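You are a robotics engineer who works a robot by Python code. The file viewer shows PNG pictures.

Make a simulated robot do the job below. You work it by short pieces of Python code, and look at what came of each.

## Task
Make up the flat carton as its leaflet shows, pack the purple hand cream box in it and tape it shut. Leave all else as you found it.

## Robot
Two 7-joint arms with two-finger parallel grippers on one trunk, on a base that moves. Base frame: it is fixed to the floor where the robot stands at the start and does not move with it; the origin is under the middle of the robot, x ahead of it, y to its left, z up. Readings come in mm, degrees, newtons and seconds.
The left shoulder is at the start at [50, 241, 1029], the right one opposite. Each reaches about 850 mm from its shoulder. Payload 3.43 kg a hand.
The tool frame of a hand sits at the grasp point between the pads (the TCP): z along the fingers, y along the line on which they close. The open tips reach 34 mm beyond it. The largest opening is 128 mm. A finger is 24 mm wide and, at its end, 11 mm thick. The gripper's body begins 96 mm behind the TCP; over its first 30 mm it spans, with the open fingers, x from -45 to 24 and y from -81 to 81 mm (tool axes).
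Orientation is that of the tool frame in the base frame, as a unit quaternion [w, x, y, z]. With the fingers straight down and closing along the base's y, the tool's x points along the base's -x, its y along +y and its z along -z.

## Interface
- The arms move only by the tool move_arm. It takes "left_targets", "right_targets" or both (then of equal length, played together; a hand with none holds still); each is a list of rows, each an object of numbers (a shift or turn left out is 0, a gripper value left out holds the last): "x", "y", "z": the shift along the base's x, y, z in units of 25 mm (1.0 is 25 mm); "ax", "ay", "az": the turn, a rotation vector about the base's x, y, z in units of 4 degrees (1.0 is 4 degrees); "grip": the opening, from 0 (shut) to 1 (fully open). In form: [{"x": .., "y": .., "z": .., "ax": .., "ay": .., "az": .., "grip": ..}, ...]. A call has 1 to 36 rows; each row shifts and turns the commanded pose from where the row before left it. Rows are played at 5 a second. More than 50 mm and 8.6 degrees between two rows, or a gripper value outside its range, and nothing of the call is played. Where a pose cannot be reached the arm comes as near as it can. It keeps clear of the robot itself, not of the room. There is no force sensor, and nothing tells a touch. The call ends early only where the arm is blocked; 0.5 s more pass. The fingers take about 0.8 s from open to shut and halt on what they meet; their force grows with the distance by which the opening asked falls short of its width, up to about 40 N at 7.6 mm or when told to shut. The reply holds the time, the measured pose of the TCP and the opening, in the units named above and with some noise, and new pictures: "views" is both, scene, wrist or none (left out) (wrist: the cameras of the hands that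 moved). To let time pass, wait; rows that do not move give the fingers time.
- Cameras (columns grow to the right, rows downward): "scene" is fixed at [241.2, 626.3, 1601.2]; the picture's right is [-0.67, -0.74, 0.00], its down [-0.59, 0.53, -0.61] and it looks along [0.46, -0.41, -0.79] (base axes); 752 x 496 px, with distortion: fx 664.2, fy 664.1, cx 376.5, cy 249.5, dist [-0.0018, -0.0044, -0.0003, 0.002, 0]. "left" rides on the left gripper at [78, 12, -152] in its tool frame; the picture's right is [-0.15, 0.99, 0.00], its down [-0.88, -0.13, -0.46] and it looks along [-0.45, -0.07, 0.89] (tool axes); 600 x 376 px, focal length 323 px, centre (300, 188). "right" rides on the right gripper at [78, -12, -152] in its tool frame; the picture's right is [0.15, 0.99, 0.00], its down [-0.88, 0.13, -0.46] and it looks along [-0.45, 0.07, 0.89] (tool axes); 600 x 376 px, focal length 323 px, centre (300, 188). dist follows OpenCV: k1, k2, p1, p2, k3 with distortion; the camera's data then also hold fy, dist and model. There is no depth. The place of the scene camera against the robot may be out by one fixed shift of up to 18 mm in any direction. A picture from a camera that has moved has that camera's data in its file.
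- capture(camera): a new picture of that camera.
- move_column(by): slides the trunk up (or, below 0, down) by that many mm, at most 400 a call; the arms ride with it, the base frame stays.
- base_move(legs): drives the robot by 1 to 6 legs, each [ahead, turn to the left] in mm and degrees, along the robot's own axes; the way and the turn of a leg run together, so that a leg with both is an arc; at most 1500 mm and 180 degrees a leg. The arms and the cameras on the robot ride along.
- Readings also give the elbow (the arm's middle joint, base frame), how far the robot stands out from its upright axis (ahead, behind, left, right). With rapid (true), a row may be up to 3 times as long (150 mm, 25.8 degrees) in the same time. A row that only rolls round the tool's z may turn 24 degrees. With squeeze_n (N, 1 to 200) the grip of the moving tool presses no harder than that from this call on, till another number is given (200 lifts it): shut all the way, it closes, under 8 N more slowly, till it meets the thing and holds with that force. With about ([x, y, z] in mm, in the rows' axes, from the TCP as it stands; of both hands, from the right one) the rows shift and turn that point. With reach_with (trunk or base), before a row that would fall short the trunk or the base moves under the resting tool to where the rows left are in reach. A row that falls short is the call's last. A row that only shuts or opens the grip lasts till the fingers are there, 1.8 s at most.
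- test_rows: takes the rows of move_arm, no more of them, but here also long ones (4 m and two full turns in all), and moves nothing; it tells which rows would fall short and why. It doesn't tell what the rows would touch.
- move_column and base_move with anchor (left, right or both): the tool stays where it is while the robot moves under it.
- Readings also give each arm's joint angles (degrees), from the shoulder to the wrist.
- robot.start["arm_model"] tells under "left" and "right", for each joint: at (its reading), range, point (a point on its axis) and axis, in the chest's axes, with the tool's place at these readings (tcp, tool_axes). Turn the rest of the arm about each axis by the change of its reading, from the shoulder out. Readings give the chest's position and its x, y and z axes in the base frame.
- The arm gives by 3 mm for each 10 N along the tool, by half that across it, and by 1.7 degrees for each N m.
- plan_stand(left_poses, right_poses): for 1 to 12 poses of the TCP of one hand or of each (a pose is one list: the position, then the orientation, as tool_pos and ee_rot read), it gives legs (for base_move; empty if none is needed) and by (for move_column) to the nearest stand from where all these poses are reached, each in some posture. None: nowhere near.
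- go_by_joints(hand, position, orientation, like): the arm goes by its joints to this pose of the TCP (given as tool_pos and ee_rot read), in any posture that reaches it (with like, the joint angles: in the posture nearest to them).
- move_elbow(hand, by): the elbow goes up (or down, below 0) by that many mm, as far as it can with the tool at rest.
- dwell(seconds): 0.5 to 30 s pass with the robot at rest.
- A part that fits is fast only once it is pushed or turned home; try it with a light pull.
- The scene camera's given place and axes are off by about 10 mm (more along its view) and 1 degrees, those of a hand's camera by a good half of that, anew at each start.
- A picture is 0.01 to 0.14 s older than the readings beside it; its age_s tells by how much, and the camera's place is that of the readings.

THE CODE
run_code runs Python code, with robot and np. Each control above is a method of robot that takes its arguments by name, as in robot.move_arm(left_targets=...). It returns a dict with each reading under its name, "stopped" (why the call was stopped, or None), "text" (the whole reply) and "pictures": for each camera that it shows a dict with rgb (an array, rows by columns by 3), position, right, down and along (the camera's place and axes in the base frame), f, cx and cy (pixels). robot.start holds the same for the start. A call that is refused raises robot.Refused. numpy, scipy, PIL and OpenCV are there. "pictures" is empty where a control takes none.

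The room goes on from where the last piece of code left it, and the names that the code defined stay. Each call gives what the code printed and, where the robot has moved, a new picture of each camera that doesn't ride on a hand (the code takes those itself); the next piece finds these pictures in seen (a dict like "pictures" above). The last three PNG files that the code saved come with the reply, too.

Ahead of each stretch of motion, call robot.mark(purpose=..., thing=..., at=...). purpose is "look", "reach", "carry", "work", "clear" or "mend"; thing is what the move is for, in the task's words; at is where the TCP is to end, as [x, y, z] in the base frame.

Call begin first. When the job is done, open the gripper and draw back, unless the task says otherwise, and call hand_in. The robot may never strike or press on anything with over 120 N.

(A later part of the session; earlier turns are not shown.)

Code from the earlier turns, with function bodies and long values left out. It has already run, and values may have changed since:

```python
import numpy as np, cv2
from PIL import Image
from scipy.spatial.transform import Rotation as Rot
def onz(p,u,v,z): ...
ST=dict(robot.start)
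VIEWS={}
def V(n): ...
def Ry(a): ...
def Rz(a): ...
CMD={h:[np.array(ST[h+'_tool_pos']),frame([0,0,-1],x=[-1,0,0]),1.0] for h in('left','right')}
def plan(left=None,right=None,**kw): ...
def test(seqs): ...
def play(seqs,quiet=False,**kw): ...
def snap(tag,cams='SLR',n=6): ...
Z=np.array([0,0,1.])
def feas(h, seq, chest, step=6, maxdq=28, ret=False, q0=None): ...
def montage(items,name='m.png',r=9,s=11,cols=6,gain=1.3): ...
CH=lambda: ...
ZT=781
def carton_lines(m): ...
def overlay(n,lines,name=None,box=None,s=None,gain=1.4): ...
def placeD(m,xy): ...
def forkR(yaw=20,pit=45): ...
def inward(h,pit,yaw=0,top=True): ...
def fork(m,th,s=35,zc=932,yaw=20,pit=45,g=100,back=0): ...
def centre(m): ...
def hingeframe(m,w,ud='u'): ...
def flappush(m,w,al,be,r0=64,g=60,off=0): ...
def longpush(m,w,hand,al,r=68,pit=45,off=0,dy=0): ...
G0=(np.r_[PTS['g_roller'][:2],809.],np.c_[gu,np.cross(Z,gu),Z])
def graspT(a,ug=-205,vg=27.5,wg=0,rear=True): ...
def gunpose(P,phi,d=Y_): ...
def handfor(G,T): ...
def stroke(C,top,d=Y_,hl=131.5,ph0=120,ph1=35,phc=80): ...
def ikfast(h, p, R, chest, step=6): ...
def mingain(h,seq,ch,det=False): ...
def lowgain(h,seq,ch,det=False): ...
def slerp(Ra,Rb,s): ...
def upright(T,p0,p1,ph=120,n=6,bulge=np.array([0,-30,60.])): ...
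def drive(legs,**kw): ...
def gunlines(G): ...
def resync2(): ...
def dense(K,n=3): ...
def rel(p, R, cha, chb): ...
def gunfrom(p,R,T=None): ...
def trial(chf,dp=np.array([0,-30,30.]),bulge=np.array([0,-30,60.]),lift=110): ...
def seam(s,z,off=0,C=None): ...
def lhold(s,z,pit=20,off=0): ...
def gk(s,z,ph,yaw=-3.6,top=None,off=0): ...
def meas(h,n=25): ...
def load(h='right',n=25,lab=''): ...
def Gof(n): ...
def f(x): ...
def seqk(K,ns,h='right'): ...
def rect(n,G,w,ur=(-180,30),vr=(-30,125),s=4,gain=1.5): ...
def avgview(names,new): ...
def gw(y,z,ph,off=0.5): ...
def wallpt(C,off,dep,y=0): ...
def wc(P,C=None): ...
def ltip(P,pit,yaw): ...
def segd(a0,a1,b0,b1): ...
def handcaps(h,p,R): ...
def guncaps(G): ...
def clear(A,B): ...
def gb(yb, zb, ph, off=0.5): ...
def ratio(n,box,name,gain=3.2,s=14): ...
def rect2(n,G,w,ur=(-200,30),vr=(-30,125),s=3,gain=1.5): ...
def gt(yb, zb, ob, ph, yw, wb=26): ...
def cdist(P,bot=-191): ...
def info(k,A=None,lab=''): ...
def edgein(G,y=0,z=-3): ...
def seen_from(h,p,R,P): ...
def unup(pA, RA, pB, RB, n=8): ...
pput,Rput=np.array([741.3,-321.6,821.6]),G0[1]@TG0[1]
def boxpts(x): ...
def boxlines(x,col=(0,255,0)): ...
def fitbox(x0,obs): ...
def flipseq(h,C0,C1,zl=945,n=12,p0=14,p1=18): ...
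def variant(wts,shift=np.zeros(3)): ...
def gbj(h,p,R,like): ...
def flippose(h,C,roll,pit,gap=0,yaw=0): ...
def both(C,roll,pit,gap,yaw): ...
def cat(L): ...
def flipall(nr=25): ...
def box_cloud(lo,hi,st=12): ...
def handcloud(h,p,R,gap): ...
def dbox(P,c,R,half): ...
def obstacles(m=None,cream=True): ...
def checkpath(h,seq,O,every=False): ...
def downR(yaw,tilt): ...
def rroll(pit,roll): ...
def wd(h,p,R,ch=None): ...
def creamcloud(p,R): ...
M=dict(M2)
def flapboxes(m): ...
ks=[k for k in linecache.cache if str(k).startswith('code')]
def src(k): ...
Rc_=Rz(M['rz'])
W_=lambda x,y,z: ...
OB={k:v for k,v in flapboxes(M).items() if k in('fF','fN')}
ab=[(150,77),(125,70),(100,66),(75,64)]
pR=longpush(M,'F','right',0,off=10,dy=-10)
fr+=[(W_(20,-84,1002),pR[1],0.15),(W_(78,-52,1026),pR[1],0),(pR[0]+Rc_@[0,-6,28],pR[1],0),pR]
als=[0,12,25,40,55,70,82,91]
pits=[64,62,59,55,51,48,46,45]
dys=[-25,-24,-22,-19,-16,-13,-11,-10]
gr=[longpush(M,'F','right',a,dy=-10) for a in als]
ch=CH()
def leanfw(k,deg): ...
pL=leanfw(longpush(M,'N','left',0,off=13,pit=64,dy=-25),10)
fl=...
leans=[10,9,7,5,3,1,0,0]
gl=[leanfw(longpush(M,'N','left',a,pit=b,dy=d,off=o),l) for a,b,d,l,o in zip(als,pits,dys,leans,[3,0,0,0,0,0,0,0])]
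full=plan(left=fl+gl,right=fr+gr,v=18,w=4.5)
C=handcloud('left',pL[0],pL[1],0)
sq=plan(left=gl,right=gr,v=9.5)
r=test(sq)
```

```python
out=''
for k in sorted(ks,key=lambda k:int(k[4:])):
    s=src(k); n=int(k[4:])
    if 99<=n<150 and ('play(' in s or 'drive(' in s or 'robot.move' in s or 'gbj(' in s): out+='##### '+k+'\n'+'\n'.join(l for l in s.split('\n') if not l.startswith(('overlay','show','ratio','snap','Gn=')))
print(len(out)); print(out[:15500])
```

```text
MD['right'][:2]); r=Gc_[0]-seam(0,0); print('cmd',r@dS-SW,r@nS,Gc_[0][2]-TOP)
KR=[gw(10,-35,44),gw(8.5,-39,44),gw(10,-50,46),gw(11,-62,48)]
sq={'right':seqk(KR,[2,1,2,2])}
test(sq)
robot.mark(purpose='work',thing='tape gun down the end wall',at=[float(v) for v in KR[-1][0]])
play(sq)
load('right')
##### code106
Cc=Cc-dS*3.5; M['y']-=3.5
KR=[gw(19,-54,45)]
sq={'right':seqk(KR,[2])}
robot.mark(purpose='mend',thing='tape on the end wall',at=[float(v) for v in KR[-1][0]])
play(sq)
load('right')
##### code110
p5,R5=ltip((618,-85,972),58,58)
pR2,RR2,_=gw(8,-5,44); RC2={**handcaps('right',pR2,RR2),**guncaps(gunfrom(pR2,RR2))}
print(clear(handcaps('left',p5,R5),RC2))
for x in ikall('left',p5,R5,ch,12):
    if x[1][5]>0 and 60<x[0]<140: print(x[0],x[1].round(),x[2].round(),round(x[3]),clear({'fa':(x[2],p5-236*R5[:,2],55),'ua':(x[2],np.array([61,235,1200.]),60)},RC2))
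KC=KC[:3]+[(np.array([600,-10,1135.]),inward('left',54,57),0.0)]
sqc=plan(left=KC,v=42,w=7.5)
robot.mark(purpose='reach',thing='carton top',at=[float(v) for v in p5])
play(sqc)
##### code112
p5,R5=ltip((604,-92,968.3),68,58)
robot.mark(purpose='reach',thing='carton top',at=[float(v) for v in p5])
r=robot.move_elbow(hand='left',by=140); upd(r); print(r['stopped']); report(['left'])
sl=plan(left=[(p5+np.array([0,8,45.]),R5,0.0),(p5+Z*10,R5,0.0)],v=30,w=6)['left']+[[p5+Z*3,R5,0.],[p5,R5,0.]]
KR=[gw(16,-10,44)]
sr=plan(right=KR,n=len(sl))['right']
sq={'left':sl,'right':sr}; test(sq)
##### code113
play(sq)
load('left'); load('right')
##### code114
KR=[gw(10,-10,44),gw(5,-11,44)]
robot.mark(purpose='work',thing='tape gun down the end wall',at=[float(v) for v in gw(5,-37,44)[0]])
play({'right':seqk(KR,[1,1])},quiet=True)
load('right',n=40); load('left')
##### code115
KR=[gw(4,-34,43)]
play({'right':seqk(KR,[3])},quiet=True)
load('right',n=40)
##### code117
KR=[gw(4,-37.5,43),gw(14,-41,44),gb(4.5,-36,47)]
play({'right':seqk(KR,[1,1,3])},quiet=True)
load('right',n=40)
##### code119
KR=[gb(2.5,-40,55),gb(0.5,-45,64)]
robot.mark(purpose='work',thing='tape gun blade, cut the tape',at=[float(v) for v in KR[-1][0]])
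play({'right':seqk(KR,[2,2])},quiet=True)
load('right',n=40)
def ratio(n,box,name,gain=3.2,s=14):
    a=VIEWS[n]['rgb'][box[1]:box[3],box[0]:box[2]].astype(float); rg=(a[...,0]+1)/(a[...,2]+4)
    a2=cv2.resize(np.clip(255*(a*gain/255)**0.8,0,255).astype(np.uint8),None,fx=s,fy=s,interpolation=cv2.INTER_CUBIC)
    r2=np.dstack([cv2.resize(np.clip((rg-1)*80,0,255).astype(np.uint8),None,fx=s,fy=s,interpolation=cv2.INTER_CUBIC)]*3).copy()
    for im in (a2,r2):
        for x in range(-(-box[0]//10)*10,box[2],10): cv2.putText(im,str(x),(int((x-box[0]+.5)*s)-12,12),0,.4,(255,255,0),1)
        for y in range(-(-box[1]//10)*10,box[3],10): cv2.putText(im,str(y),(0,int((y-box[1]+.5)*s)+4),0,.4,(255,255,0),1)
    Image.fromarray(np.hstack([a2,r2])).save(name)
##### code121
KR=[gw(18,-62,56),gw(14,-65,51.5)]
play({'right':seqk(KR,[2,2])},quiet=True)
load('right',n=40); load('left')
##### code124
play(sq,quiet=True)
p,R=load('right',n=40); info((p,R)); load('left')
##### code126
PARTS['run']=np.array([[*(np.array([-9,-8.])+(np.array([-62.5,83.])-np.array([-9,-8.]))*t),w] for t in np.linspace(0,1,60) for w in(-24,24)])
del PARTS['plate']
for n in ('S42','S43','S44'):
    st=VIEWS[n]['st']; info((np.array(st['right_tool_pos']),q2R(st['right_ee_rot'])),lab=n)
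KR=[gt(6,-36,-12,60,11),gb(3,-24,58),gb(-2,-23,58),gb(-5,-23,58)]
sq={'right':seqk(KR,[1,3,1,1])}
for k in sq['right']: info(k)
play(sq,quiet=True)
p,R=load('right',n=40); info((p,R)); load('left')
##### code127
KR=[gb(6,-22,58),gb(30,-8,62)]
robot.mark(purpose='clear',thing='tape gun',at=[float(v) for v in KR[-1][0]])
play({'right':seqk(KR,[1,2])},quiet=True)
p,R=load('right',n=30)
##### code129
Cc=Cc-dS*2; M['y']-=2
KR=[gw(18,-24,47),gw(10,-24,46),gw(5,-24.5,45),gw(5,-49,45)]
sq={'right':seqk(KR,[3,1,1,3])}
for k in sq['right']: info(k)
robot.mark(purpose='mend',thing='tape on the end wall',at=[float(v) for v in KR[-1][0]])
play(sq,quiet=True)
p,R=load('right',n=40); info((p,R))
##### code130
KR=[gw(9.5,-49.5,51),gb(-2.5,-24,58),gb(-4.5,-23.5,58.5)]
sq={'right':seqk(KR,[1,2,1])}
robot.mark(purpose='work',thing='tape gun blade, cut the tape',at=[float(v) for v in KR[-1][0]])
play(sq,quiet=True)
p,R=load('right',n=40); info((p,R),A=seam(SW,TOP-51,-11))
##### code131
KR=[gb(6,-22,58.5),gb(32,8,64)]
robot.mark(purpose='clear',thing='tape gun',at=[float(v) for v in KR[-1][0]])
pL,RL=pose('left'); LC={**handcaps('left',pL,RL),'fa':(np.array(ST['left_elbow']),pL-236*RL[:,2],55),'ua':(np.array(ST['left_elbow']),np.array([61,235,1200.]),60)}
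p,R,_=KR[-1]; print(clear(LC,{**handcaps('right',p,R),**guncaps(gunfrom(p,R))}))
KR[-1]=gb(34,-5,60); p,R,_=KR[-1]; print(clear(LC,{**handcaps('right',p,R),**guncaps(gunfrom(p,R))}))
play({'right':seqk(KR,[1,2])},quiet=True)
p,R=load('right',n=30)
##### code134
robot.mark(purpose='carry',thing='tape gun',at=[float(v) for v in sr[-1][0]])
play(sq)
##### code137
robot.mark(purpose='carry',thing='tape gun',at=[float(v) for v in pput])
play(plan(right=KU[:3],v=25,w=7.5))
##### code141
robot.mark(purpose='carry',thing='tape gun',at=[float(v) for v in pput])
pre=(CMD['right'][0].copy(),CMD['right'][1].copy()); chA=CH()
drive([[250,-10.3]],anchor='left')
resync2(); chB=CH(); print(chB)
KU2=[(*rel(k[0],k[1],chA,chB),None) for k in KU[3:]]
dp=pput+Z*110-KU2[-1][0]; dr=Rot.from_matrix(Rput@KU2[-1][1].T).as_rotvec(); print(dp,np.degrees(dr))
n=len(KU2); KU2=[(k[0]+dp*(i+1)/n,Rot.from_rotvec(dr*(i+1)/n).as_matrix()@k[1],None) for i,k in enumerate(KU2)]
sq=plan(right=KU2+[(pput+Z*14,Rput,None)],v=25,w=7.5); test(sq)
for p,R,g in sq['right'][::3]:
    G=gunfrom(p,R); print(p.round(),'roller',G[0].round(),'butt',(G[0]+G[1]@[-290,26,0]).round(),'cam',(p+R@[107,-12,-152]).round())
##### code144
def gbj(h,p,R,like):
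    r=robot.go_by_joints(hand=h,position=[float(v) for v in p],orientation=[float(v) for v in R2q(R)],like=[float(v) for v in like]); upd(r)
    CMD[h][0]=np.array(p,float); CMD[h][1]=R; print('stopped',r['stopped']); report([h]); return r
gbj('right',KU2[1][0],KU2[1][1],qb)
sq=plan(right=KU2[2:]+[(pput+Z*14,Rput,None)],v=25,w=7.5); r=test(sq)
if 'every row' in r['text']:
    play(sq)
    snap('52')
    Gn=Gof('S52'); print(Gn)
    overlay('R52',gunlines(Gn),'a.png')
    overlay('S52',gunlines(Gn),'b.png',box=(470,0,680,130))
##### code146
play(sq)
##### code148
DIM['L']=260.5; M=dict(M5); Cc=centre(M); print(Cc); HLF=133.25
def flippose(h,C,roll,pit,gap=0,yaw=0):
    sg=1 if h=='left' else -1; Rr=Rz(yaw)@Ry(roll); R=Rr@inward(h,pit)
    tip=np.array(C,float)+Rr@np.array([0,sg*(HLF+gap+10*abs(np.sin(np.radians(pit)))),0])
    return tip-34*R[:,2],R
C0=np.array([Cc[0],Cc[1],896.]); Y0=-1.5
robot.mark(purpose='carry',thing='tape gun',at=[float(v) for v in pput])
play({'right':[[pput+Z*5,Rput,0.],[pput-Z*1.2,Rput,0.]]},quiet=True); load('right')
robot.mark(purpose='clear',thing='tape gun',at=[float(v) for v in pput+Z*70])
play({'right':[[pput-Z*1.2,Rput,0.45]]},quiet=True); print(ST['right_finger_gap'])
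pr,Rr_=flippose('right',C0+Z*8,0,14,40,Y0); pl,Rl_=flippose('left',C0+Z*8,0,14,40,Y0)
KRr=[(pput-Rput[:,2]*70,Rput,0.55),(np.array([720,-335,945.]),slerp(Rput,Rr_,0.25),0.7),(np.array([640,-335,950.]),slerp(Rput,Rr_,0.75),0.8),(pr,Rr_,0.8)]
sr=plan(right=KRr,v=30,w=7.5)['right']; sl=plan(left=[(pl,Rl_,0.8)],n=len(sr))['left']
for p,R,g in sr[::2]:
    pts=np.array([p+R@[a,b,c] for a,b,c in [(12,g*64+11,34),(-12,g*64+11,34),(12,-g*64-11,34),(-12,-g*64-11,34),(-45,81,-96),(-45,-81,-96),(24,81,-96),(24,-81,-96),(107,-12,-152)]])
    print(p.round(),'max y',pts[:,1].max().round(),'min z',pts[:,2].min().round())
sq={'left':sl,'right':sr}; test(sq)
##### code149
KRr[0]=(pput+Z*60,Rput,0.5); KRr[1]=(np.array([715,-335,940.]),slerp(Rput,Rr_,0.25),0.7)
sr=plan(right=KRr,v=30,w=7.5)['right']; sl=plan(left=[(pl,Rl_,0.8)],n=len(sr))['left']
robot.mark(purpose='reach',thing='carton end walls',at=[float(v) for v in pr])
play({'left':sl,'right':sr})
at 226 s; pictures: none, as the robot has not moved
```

```python
ob=[('L65','seamR',261,62),('L65','seam',271,258),('L65','NRc',380,43),('L65','Redge',215,71.5),('L65','Nedge',429,280),('L65','Fedge',131,310),
    ('R65','seamL',267,23),('R65','seam',214.5,298),('R65','FLc',384,42),('R65','Ledge',215,13.5),('R65','Fedge',377,315),('R65','Nedge',47,280),
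    ('S65','seamR',601.5,114),('S65','seam',578,128.5),('S65','Redge',625,129),('S65','Redge',580,98.5)]
montage(ob,r=9,s=11,cols=6,gain=1.5)
cc=centre(M)
for n,l,u,v in ob:
    P=onz(V(n),u,v,885); print(n,l,P[:2].round(1),(Rc_.T@(P-cc))[:2].round(1))
```

```text
L65 seamR [ 610.6 -166.2] [  -3.  -124.7]
L65 seam [623.3 -18.7] [-0.3 23.3]
L65 NRc [ 520.4 -159.8] [ -93.3 -124.4]
L65 Redge [ 647.  -166.8] [  33.5 -122.9]
L65 Nedge [533.7  10.1] [-91.6  46. ]
L65 Fedge [714.9  -2.9] [90.  45.3]
R65 seamL [631.9  80.7] [  1.6 123. ]
R65 seam [ 615.7 -115.2] [ -1.3 -73.5]
R65 FLc [721.6  73.7] [ 91.5 122.2]
R65 Ledge [593.1  84.6] [-37.5 124.4]
R65 Fedge [ 707.7 -121.4] [ 90.9 -73.4]
R65 Nedge [ 526.2 -108.9] [-91.  -73.3]
S65 seamR [ 609.9 -165.1] [  -3.7 -123.6]
S65 seam [ 614.  -112.4] [ -3.2 -70.8]
S65 Redge [ 565.7 -163.5] [ -47.9 -125.1]
S65 Redge [ 654.5 -169.9] [  41.1 -125.4]
at 226 s; pictures: m.png
```

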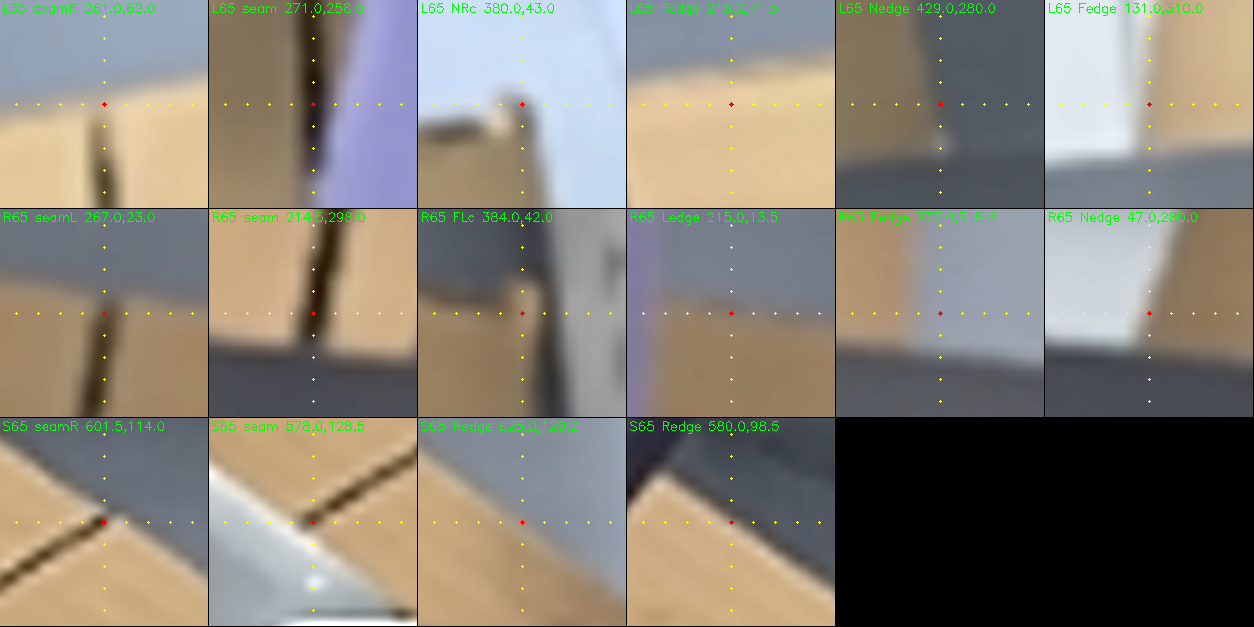

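```python
YAW=-4.95; dS=Rz(YAW)@np.array([0,1.,0]); nS=Rz(YAW)@np.array([1.,0,0]); TOP=885.0; SW=132.5; Cc=np.array([621.4,-42.3,TOP])
c_=centre(M); M['x']+=621.4-c_[0]; M['y']+=-42.3-c_[1]; M['rz']=-4.6; M['th']=90.5; M.update(uF=90,uN=90); c_=centre(M); M['x']+=621.4-c_[0]; M['y']+=-42.3-c_[1]
def tapepath():
    return [gk(-SW-12-60,10,120,yaw=YAW),gk(-SW-12-22,-45,120,yaw=YAW),gk(-SW-8,-50,120,yaw=YAW),gk(-SW-8,-8,119,yaw=YAW),gk(-SW,10,113,yaw=YAW),gk(-118,10,108,yaw=YAW),gk(-60,10,97,yaw=YAW),gk(30,10,93,yaw=YAW),gk(128,10,88,yaw=YAW),gw(0,10,70),gw(5,5,55),gw(5,-12,45),gw(5,-49,45),gw(9.5,-49.5,51),gb(-4.5,-23.5,58.5),gb(34,-5,60)]
TP=dense([(k[0],k[1]) for k in tapepath()],2)
LH=[lhold(100,TOP+6),lhold(100,TOP-10)]
res=[]
for cz in (1110,1160,1200,1230):
  for back in (480,520,562,600):
    for lat in (0,40,80):
      for hd in (-5,2,10):
        b=Cc+Rz(YAW)@[-back,lat,0]; ch=np.array([b[0],b[1],cz,hd])
        f=feas('right',TP,ch,step=10)
        if f[0]>0: res.append((f[0],cz,back,lat,hd,b[:2].round().tolist(),feas('left',LH,ch,step=10)[0],min(round(wd('right',k[0],k[1],ch)) for k in TP),max(round(wd('right',k[0],k[1],ch)) for k in TP)))
for r in sorted(res,key=lambda r:(r[1],-r[0])): 
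    if r[0]>=8: print(r)
```

```text
(20, 1110, 600, 80, 2, [31.0, 89.0], 32, 323, 484)
(16, 1110, 562, 80, -5, [68.0, 86.0], 58, 315, 485)
(15, 1110, 600, 0, 10, [24.0, 9.0], -1, 298, 518)
(15, 1110, 600, 40, 2, [27.0, 49.0], 30, 325, 514)
(15, 1110, 600, 80, -5, [31.0, 89.0], 50, 350, 508)
(14, 1110, 600, 40, 10, [27.0, 49.0], -1, 296, 486)
(14, 1110, 600, 80, 10, [31.0, 89.0], -1, 293, 456)
(13, 1110, 562, 40, 2, [65.0, 46.0], 49, 291, 493)
(13, 1110, 562, 80, 2, [68.0, 86.0], 46, 288, 462)
(10, 1110, 520, 80, -5, [110.0, 82.0], 61, 277, 461)
(8, 1110, 520, 40, -5, [107.0, 42.0], 60, 280, 493)
(8, 1110, 562, 0, 2, [61.0, 6.0], 45, 295, 526)
(8, 1110, 562, 0, 10, [61.0, 6.0], 28, 266, 500)
(8, 1110, 562, 40, -5, [65.0, 46.0], 54, 317, 515)
(22, 1160, 600, 80, 2, [31.0, 89.0], 18, 346, 503)
(20, 1160, 600, 40, 10, [27.0, 49.0], -1, 321, 504)
(19, 1160, 600, 80, 10, [31.0, 89.0], -1, 318, 475)
(18, 1160, 562, 80, 2, [68.0, 86.0], 43, 314, 481)
(16, 1160, 520, 80, -5, [110.0, 82.0], 62, 304, 480)
(16, 1160, 600, 0, 10, [24.0, 9.0], -1, 324, 535)
(15, 1160, 562, 40, 2, [65.0, 46.0], 45, 317, 511)
(15, 1160, 562, 80, -5, [68.0, 86.0], 56, 339, 503)
(14, 1160, 562, 0, 10, [61.0, 6.0], -1, 294, 517)
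(14, 1160, 600, 40, 2, [27.0, 49.0], 11, 348, 531)
(14, 1160, 600, 80, -5, [31.0, 89.0], 43, 371, 525)
(13, 1160, 562, 40, 10, [65.0, 46.0], 19, 291, 486)
(12, 1160, 520, 40, 2, [107.0, 42.0], 55, 284, 491)
(12, 1160, 562, 80, 10, [68.0, 86.0], 23, 287, 455)
(11, 1160, 520, 80, 2, [110.0, 82.0], 52, 281, 460)
(9, 1160, 480, 80, -5, [150.0, 79.0], 54, 273, 461)
(8, 1160, 480, 40, -5, [147.0, 39.0], 56, 276, 493)
(8, 1160, 520, 0, 10, [103.0, 3.0], 43, 263, 501)
(8, 1160, 520, 40, -5, [107.0, 42.0], 60, 307, 511)
(24, 1200, 600, 80, 10, [31.0, 89.0], -1, 341, 496)
(23, 1200, 600, 40, 10, [27.0, 49.0], -1, 345, 522)
(22, 1200, 562, 80, 2, [68.0, 86.0], 39, 338, 501)
(21, 1200, 600, 80, 2, [31.0, 89.0], -1, 368, 522)
(19, 1200, 562, 40, 10, [65.0, 46.0], -1, 317, 504)
(18, 1200, 562, 80, 10, [68.0, 86.0], -1, 313, 477)
(17, 1200, 520, 80, 2, [110.0, 82.0], 49, 307, 481)
(15, 1200, 480, 80, -5, [150.0, 79.0], 59, 301, 482)
(15, 1200, 520, 80, -5, [110.0, 82.0], 60, 329, 500)
(15, 1200, 562, 0, 10, [61.0, 6.0], -1, 321, 534)
(14, 1200, 520, 0, 10, [103.0, 3.0], 38, 293, 518)
(14, 1200, 520, 40, 2, [107.0, 42.0], 52, 312, 509)
(14, 1200, 562, 40, 2, [65.0, 46.0], 37, 342, 529)
(14, 1200, 562, 80, -5, [68.0, 86.0], 53, 361, 522)
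(14, 1200, 600, 0, 10, [24.0, 9.0], -1, 349, 551)
(13, 1200, 520, 40, 10, [107.0, 42.0], 37, 289, 487)
(12, 1200, 480, 40, 2, [147.0, 39.0], 58, 285, 494)
(12, 1200, 520, 80, 10, [110.0, 82.0], 34, 284, 458)
(12, 1200, 600, 40, 2, [27.0, 49.0], -1, 371, 548)
(12, 1200, 600, 80, -5, [31.0, 89.0], 33, 392, 543)
(11, 1200, 480, 80, 2, [150.0, 79.0], 55, 281, 464)
(9, 1200, 480, 0, 10, [143.0, -1.0], 49, 270, 505)
(8, 1200, 480, 40, -5, [147.0, 39.0], 60, 304, 511)
(8, 1200, 480, 40, 10, [147.0, 39.0], 46, 265, 473)
(29, 1230, 600, 80, 10, [31.0, 89.0], -1, 361, 513)
(23, 1230, 562, 80, 10, [68.0, 86.0], -1, 334, 494)
(22, 1230, 562, 40, 10, [65.0, 46.0], -1, 339, 521)
(21, 1230, 520, 80, 2, [110.0, 82.0], 46, 329, 498)
(21, 1230, 562, 80, 2, [68.0, 86.0], 30, 358, 518)
(21, 1230, 600, 40, 10, [27.0, 49.0], -1, 365, 539)
(19, 1230, 600, 80, 2, [31.0, 89.0], -1, 386, 538)
(18, 1230, 520, 40, 10, [107.0, 42.0], 33, 312, 504)
(17, 1230, 520, 80, 10, [110.0, 82.0], 30, 307, 477)
(16, 1230, 480, 80, 2, [150.0, 79.0], 54, 304, 482)
(15, 1230, 480, 80, -5, [150.0, 79.0], 63, 323, 499)
(14, 1230, 520, 80, -5, [110.0, 82.0], 58, 350, 517)
(13, 1230, 480, 0, 10, [143.0, -1.0], 46, 295, 521)
(13, 1230, 480, 40, 2, [147.0, 39.0], 57, 309, 511)
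(13, 1230, 480, 40, 10, [147.0, 39.0], 44, 291, 491)
(13, 1230, 520, 0, 10, [103.0, 3.0], 28, 317, 534)
(13, 1230, 520, 40, 2, [107.0, 42.0], 50, 334, 526)
(13, 1230, 562, 0, 10, [61.0, 6.0], -1, 343, 549)
(13, 1230, 562, 80, -5, [68.0, 86.0], 47, 380, 538)
(12, 1230, 480, 80, 10, [150.0, 79.0], 40, 285, 463)
(12, 1230, 562, 40, 2, [65.0, 46.0], 27, 362, 545)
(12, 1230, 600, 0, 10, [24.0, 9.0], -1, 369, 566)
(10, 1230, 600, 40, 2, [27.0, 49.0], -1, 390, 564)
(10, 1230, 600, 80, -5, [31.0, 89.0], 22, 410, 559)
at 226 s; pictures: none, as the robot has not moved
```

```python
b0=np.array(ST['robot x, y, heading'])
def arc(b,d,t):
    h=np.radians(b[2]); tr=np.radians(t); L=d*np.sinc(tr/2/np.pi)
    return np.array([b[0]+L*np.cos(h+tr/2),b[1]+L*np.sin(h+tr/2),1200,b[2]+t])
for d in (-160,-180,-200,-220):
    row=[]
    for t in (6,9,12,15,18,21):
        ch=arc(b0,d,t); row.append((t,feas('right',TP,ch,step=8)[0],feas('left',LH,ch,step=8)[0]))
    print(d,row)
ch=arc(b0,-190,14); print(ch)
for k,o in zip(TP[::2],feas('right',TP,ch,step=6,ret=True)[::2]): print(k[0].round(),o[0],o[1].round(),o[2].round(),round(o[3]))
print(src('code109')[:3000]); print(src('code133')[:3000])
```

```text
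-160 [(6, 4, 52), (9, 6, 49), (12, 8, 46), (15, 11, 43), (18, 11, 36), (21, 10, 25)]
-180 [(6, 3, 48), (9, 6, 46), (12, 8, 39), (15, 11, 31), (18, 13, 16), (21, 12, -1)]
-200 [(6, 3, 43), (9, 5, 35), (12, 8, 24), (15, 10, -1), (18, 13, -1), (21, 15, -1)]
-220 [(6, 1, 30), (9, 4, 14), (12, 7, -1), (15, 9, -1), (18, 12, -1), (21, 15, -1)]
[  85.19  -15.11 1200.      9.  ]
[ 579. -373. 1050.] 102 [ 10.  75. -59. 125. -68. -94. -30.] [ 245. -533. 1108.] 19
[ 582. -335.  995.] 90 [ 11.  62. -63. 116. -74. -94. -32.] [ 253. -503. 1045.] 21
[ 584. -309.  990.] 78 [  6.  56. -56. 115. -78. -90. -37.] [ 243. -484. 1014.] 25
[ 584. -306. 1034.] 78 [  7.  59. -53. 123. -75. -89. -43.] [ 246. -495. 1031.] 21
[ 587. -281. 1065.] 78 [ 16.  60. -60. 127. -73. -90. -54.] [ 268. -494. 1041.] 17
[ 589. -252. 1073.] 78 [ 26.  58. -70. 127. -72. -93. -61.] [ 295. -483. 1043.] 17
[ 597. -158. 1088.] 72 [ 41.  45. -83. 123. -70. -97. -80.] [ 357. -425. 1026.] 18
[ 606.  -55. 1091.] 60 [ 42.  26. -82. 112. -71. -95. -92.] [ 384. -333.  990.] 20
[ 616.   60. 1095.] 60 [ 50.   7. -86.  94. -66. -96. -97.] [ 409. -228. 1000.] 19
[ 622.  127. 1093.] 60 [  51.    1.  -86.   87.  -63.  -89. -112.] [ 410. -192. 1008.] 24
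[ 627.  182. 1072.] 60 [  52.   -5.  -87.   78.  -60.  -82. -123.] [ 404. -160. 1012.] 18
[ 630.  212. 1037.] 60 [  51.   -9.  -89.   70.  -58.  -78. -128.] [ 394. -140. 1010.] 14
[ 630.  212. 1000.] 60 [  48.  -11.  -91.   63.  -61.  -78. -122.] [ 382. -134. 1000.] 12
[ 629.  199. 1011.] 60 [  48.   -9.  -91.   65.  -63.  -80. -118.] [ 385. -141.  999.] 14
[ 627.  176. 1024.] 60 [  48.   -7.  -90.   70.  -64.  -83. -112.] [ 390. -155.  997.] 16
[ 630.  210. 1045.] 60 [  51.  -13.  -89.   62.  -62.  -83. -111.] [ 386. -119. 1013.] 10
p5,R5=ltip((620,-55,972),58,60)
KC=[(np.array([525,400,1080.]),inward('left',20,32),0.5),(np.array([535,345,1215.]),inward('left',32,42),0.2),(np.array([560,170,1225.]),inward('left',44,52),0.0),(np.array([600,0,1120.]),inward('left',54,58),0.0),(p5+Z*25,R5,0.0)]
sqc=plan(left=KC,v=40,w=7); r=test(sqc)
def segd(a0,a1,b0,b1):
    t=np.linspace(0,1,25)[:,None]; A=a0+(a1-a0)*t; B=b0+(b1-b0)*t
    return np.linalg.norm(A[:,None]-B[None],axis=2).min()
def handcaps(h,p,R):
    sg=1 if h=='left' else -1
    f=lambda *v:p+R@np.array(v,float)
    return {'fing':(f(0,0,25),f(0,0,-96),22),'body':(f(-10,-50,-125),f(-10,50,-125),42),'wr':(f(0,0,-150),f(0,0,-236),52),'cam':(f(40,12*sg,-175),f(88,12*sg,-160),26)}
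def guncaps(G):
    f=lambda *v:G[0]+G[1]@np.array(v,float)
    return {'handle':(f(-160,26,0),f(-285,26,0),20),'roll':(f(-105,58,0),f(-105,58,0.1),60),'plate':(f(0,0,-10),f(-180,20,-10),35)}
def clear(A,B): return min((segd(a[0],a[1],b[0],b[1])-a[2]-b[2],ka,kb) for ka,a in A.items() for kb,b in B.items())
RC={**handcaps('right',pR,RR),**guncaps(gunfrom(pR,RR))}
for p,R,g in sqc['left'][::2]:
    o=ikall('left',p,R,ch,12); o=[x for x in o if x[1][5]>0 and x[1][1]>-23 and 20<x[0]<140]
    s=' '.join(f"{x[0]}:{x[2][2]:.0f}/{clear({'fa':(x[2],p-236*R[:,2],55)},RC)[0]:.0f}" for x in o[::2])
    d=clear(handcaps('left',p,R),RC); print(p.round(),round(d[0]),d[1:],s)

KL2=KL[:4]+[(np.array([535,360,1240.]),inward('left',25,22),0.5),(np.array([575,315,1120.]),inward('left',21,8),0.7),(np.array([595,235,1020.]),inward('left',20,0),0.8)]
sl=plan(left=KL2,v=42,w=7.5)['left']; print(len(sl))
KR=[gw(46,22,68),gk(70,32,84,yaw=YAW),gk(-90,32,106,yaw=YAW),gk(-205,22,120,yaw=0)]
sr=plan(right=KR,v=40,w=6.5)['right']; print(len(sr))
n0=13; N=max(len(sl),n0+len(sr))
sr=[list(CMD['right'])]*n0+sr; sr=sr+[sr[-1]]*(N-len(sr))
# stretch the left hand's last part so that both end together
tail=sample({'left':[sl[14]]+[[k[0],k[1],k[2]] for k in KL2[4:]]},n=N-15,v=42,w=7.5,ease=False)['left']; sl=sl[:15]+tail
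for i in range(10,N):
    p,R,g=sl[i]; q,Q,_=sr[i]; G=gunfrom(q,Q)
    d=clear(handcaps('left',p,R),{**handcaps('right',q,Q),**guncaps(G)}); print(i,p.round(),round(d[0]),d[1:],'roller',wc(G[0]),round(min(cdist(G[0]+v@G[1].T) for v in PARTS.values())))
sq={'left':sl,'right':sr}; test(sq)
at 226 s; pictures: none, as the robot has not moved
```

```python
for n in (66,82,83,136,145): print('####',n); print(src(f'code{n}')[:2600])
for v in ('R24','R26','R28','R52'):
    st=VIEWS[v]['st']; print(v,np.round(st['right_tool_pos'],1),st['right_joint angles'],st['robot x, y, heading'],st['right_finger_gap'])
for v in ('R21','R22','R23','R27','R29','R30','R31','R33','R34','R47','R48'):
    if v in VIEWS:
        st=VIEWS[v]['st']; print(v,np.round(st['right_tool_pos'],1),st['right_joint angles'],st['right_elbow'],st['robot x, y, heading'],'| L',np.round(st['left_tool_pos'],1),st['left_joint angles'])
```

```text
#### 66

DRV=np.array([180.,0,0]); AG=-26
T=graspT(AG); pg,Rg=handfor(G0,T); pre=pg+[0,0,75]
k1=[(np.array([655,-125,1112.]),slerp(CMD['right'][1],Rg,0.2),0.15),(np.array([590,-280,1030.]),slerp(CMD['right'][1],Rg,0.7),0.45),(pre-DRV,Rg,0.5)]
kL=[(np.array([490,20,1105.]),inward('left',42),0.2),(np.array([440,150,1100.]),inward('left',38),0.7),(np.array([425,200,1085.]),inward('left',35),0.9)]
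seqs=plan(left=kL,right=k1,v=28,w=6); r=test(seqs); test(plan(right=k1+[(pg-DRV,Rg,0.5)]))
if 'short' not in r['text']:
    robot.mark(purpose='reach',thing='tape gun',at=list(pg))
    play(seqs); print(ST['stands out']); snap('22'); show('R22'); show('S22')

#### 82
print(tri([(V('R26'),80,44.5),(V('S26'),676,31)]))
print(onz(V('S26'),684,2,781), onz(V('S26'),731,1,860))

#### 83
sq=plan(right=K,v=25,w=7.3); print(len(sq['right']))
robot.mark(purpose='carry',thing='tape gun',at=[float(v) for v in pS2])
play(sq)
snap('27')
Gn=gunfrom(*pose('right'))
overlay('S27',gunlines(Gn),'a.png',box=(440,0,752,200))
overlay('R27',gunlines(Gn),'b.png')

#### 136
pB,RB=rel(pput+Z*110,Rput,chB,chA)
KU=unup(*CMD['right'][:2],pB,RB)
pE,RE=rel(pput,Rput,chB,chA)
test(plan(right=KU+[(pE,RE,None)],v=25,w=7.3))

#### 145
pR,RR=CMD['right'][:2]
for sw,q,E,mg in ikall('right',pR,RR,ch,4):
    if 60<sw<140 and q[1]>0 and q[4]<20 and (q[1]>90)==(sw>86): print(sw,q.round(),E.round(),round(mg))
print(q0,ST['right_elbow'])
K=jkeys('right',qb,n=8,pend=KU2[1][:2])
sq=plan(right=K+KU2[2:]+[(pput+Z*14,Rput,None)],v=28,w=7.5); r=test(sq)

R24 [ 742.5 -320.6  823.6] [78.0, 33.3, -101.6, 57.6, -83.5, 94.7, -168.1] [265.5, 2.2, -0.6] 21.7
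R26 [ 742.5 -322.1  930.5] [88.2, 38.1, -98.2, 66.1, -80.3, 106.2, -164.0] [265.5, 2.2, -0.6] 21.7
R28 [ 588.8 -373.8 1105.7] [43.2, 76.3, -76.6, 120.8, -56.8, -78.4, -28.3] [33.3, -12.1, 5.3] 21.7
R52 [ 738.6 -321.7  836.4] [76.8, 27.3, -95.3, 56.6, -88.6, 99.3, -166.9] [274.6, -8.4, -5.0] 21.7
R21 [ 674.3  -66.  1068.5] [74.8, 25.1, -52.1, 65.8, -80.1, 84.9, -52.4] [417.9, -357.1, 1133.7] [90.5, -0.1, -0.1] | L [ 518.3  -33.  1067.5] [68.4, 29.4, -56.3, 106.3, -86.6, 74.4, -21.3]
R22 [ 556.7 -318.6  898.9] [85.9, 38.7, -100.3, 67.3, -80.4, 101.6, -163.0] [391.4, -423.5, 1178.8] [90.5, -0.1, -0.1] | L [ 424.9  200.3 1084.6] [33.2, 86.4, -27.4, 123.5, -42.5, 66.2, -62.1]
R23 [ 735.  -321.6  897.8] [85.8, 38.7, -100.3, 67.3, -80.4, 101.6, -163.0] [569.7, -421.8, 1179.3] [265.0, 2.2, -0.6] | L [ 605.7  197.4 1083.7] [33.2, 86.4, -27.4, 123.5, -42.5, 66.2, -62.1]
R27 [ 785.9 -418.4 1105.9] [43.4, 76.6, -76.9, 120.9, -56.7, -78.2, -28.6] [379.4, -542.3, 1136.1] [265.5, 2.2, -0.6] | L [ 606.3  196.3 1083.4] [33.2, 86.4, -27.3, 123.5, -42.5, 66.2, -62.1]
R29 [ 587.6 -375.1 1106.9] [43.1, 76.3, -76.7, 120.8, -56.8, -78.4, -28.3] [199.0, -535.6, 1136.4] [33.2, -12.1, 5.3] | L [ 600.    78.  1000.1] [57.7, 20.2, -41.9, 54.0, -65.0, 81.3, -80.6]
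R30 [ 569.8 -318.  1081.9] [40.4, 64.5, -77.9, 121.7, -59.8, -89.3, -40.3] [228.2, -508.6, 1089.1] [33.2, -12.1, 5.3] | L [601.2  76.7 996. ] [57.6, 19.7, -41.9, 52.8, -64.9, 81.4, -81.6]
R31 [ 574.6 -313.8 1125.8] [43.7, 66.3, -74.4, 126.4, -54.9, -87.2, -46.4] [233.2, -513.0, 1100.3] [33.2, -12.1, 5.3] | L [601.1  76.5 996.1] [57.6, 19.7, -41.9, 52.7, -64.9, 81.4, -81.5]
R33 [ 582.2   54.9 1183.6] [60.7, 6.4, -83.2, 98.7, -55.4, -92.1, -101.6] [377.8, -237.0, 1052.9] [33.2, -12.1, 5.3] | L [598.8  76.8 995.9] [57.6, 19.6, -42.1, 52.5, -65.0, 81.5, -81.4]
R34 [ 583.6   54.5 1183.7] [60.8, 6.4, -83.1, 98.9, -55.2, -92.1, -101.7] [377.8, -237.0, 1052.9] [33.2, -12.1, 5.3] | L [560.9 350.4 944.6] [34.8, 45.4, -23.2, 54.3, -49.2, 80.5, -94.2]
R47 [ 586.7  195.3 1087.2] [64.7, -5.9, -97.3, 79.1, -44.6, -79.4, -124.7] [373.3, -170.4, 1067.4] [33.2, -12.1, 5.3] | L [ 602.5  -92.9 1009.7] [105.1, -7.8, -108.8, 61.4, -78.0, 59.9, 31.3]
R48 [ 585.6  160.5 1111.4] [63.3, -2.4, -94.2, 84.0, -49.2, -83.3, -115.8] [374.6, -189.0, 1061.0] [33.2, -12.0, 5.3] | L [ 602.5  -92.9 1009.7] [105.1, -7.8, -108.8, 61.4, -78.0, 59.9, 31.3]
at 226 s; pictures: none, as the robot has not moved
```

```python
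CMD['left'][0]=CMD['left'][0]+[-0.3,-2.3,0]
HP=28
p0,R0,_=CMD['left']; t0=p0+34*R0[:,2]-12*R0[:,0]; s0=(t0-Cc)@dS; o0=(t0-Cc)@nS; print(s0,o0,t0[2])
KL=[]
for u,zz in ((0.03,3.0),(0.2,4.0),(0.45,4.5),(0.75,4.5),(1.0,4.5)):
    g=92*min(1,max(0,(u-0.1)/0.8)); near=(o0-5.5)+(-51.5-(o0-5.5))*u; off=near+g/2+5.5
    if u==1.0: off=0
    k=lhold(s0+(100-s0)*u,TOP+zz,pit=45+(HP-45)*u,off=off); KL.append((k[0],k[1],g/128)); print(round(off,1),round(g))
sl=plan(left=KL,v=15,w=3,gv=0.12)['left']; print(len(sl))
pR0,RR0,_=CMD['right']; pre=pput+Z*68
KR=[(pR0+[0,-14,24],slerp(RR0,Rput,0.02),0.05),(np.array([678,-170,975.]),slerp(RR0,Rput,0.35),0.25),(np.array([722,-280,960.]),slerp(RR0,Rput,0.8),0.45),(pre,Rput,0.45)]
sr=plan(right=KR,v=32,w=7.5)['right']; print(len(sr))
n0=len(sl); sr=[[pR0-Z*1.5,RR0,0.]]*n0+sr; sl=sl+[sl[-1]]*(len(sr)-n0)
sq={'left':sl,'right':sr}
def closedbox(extra=0): return (np.array([Cc[0],Cc[1],(ZT+TOP+extra)/2]),Rz(YAW),np.array([92.5,SW,(TOP+extra-ZT)/2]))
O=obstacles(cream=False); O['carton']=closedbox(8)
checkpath('right',sr[n0+1:],O); checkpath('left',sl,{'leaf':O['leaf'],'table':O['table']})
print('hands',min(clear(handcaps('left',a[0],a[1]),handcaps('right',b[0],b[1])) for a,b in zip(sl,sr)))
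test({'left':sl,'right':sr}); test({'right':sr[n0:]+[[pput,Rput,0.4]]}); print(wd('right',pput,Rput),wd('left',*sl[-1][:2]),wd('left',*sl[-1][:2],arc(b0,-165,16)))
```

```text
-18.757760642744707 -32.21051622767678 883.0130079049994
-32.6 0
-29.2 12
-18.3 40
-5.2 75
0 92
11
17
right {'leaf': (np.float64(158.9), 'fing', 0), 'table': (np.float64(72.6), 'fing', 15), 'parcels': (np.float64(104.0), 'fing', 15), 'gun': (np.float64(16.6), 'fing', 15), 'carton': (np.float64(16.2), 'fing', 0)}
left {'leaf': (np.float64(108.8), 'body', 10), 'table': (np.float64(106.7), 'fing', 0)}
hands (np.float64(17.673424320864605), 'fing', 'fing')
TEST 28 rows: every row is in reach
TEST 18 rows: every row is in reach
565.8582949047877 357.17676249257767 567.1099435005658
at 226 s; pictures: scene
```

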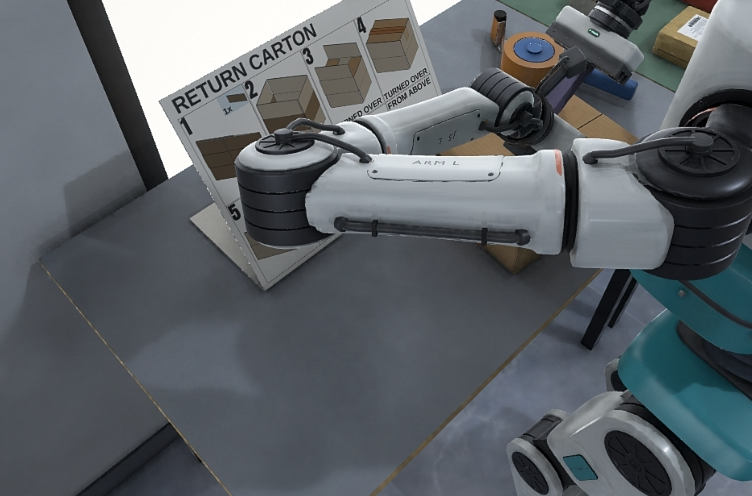

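```python
robot.mark(purpose='work',thing='long flaps of the carton',at=[float(v) for v in sl[-1][0]])
play({'left':sl[:n0],'right':sr[:n0]},quiet=True); print(ST['left_finger_gap'])
robot.mark(purpose='reach',thing='tape gun',at=[float(v) for v in pput])
play({'right':sr[n0:]}); load('left')
snap('66')
overlay('L66',carton_lines(M),gain=1.3); overlay('R66',gunlines(G0),gain=1.3); overlay('S66',carton_lines(M)+gunlines(G0),box=(400,0,752,300))
```

```text
91.8
right pos [ 741.1 -321.   888.2] err [-0.2  0.6 -1.4] rot err [-0.27  0.21 -0.19] gap 57.0 q [84.2, 28.3, -100.5, 59.1, -81.6, 101.5, -166.0] elb [571.0, -409.7, 1171.9]
t 232.9 chest [275.8, -9.0, 1203.6] base [274.7, -8.4, -5.0]
 left dp [-0.3  1.6  5.5] drot [-0.47 -0.15 -0.01]
at 233 s; pictures: scene, L66.png, R66.png, S66.png
```

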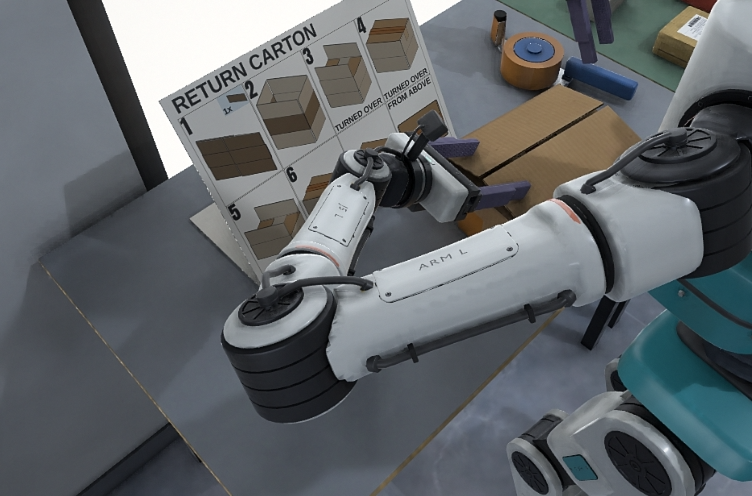

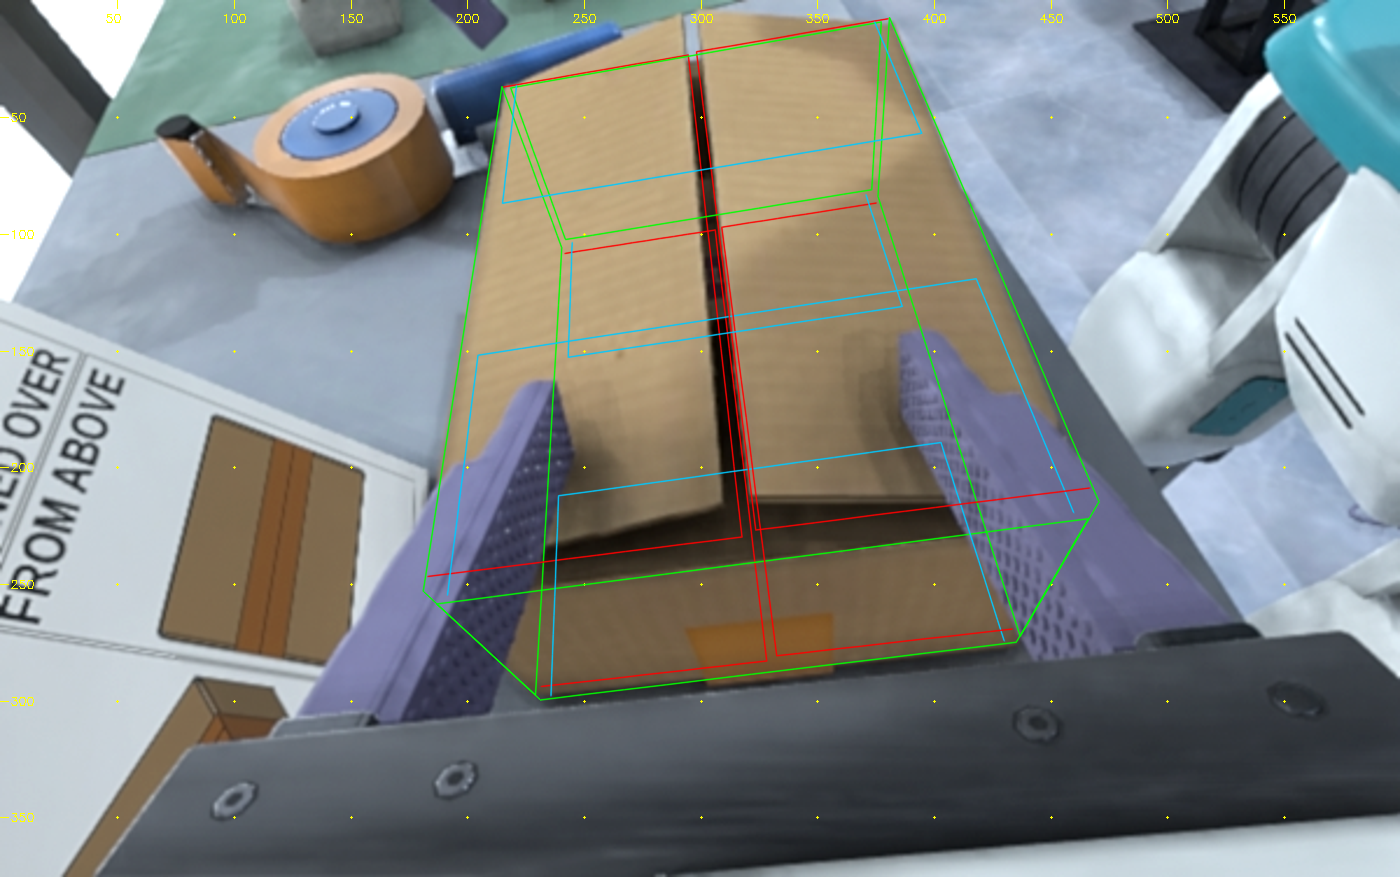

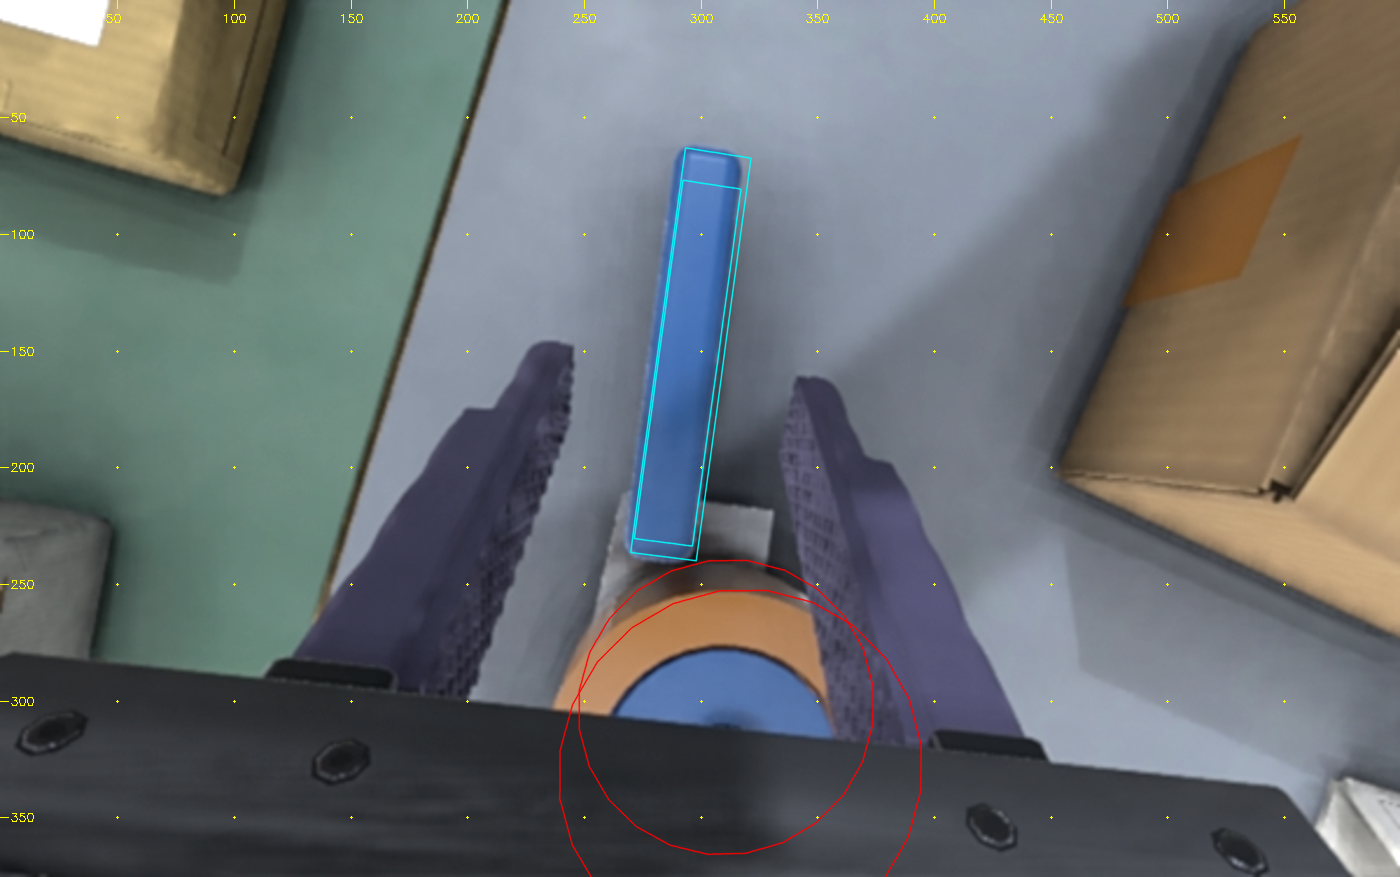

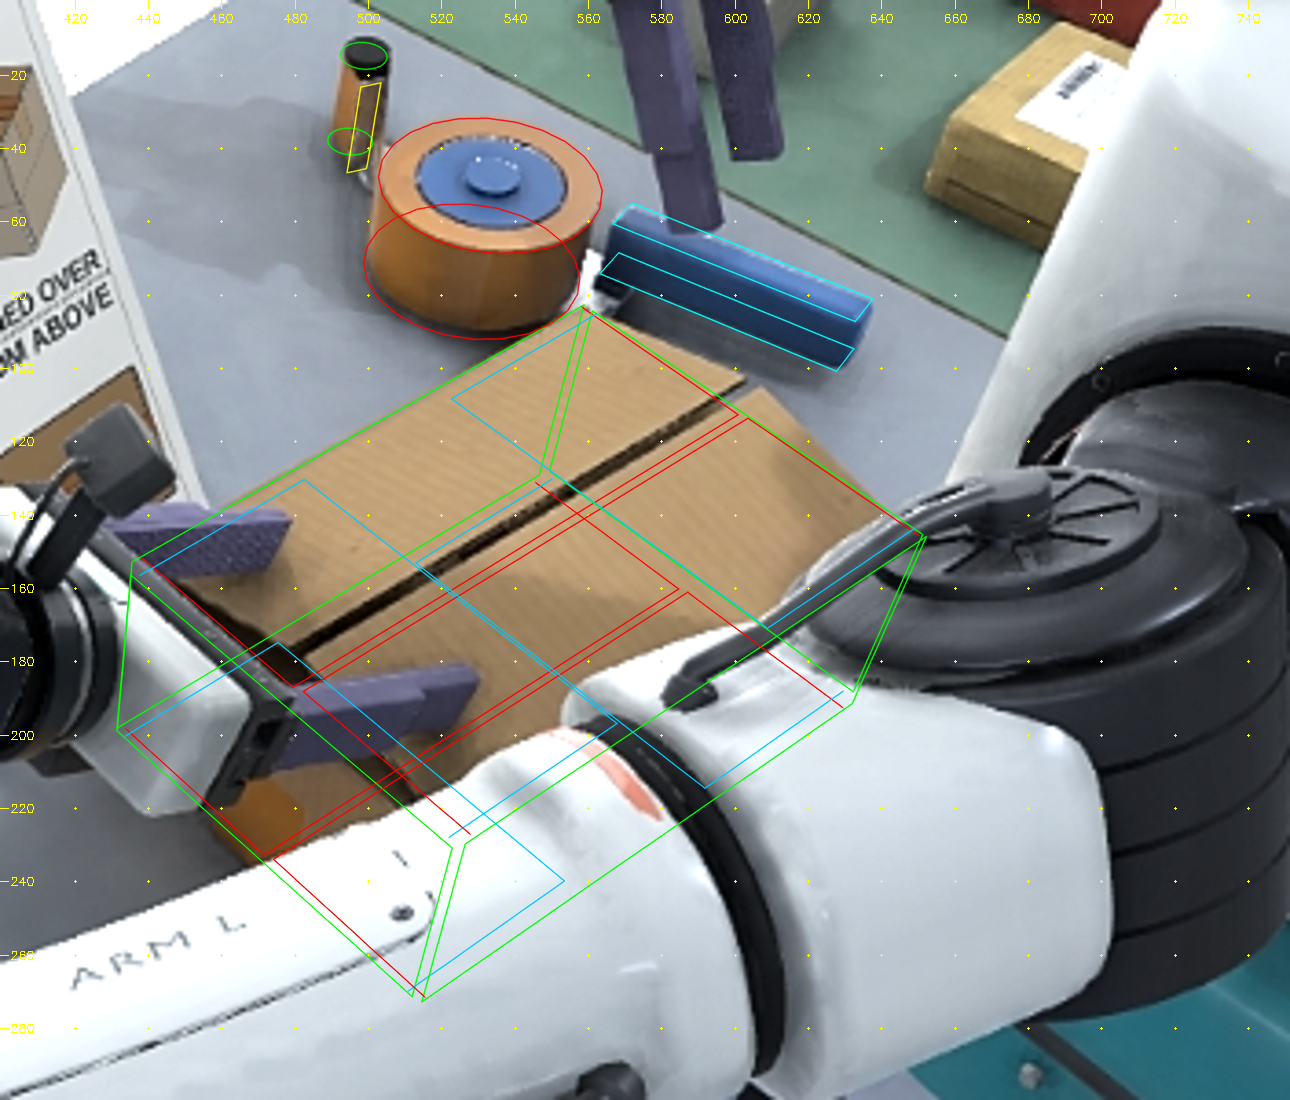

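```python
pgz=pput+[0,0,0.3]
sq=plan(right=[(pgz+Z*25,Rput,0.38),(pgz,Rput,0.36)],v=17); r=test(sq)
if 'every row is in reach' in r['text']:
    sq['right']+=[[pgz,Rput,0.0]]
    play(sq,squeeze_n=200)
    p,R=meas('right'); print(p-pput,np.degrees(Rot.from_matrix(R@Rput.T).as_rotvec()))
    snap('67')
    a=np.hstack([VIEWS[n]['rgb'][60:376,190:420] for n in('R52','R67','R28')]); Image.fromarray(cv2.resize(a,None,fx=2.4,fy=2.4,interpolation=cv2.INTER_CUBIC)).save('a.png')
```

```text
TEST 6 rows: every row is in reach
right pos [ 740.3 -322.9  821.2] err [-1.  -1.3 -0.7] rot err [-0.06 -0.46 -0.1 ] gap 21.8 q [77.6, 25.6, -101.6, 53.3, -84.3, 94.9, -168.9] elb [571.2, -394.5, 1139.2]
t 235.2 chest [275.9, -9.1, 1203.6] base [274.7, -8.4, -5.0]
[-1.45 -1.45  0.04] [-0.16 -0.5  -0.18]
at 235 s; pictures: scene, a.png
```

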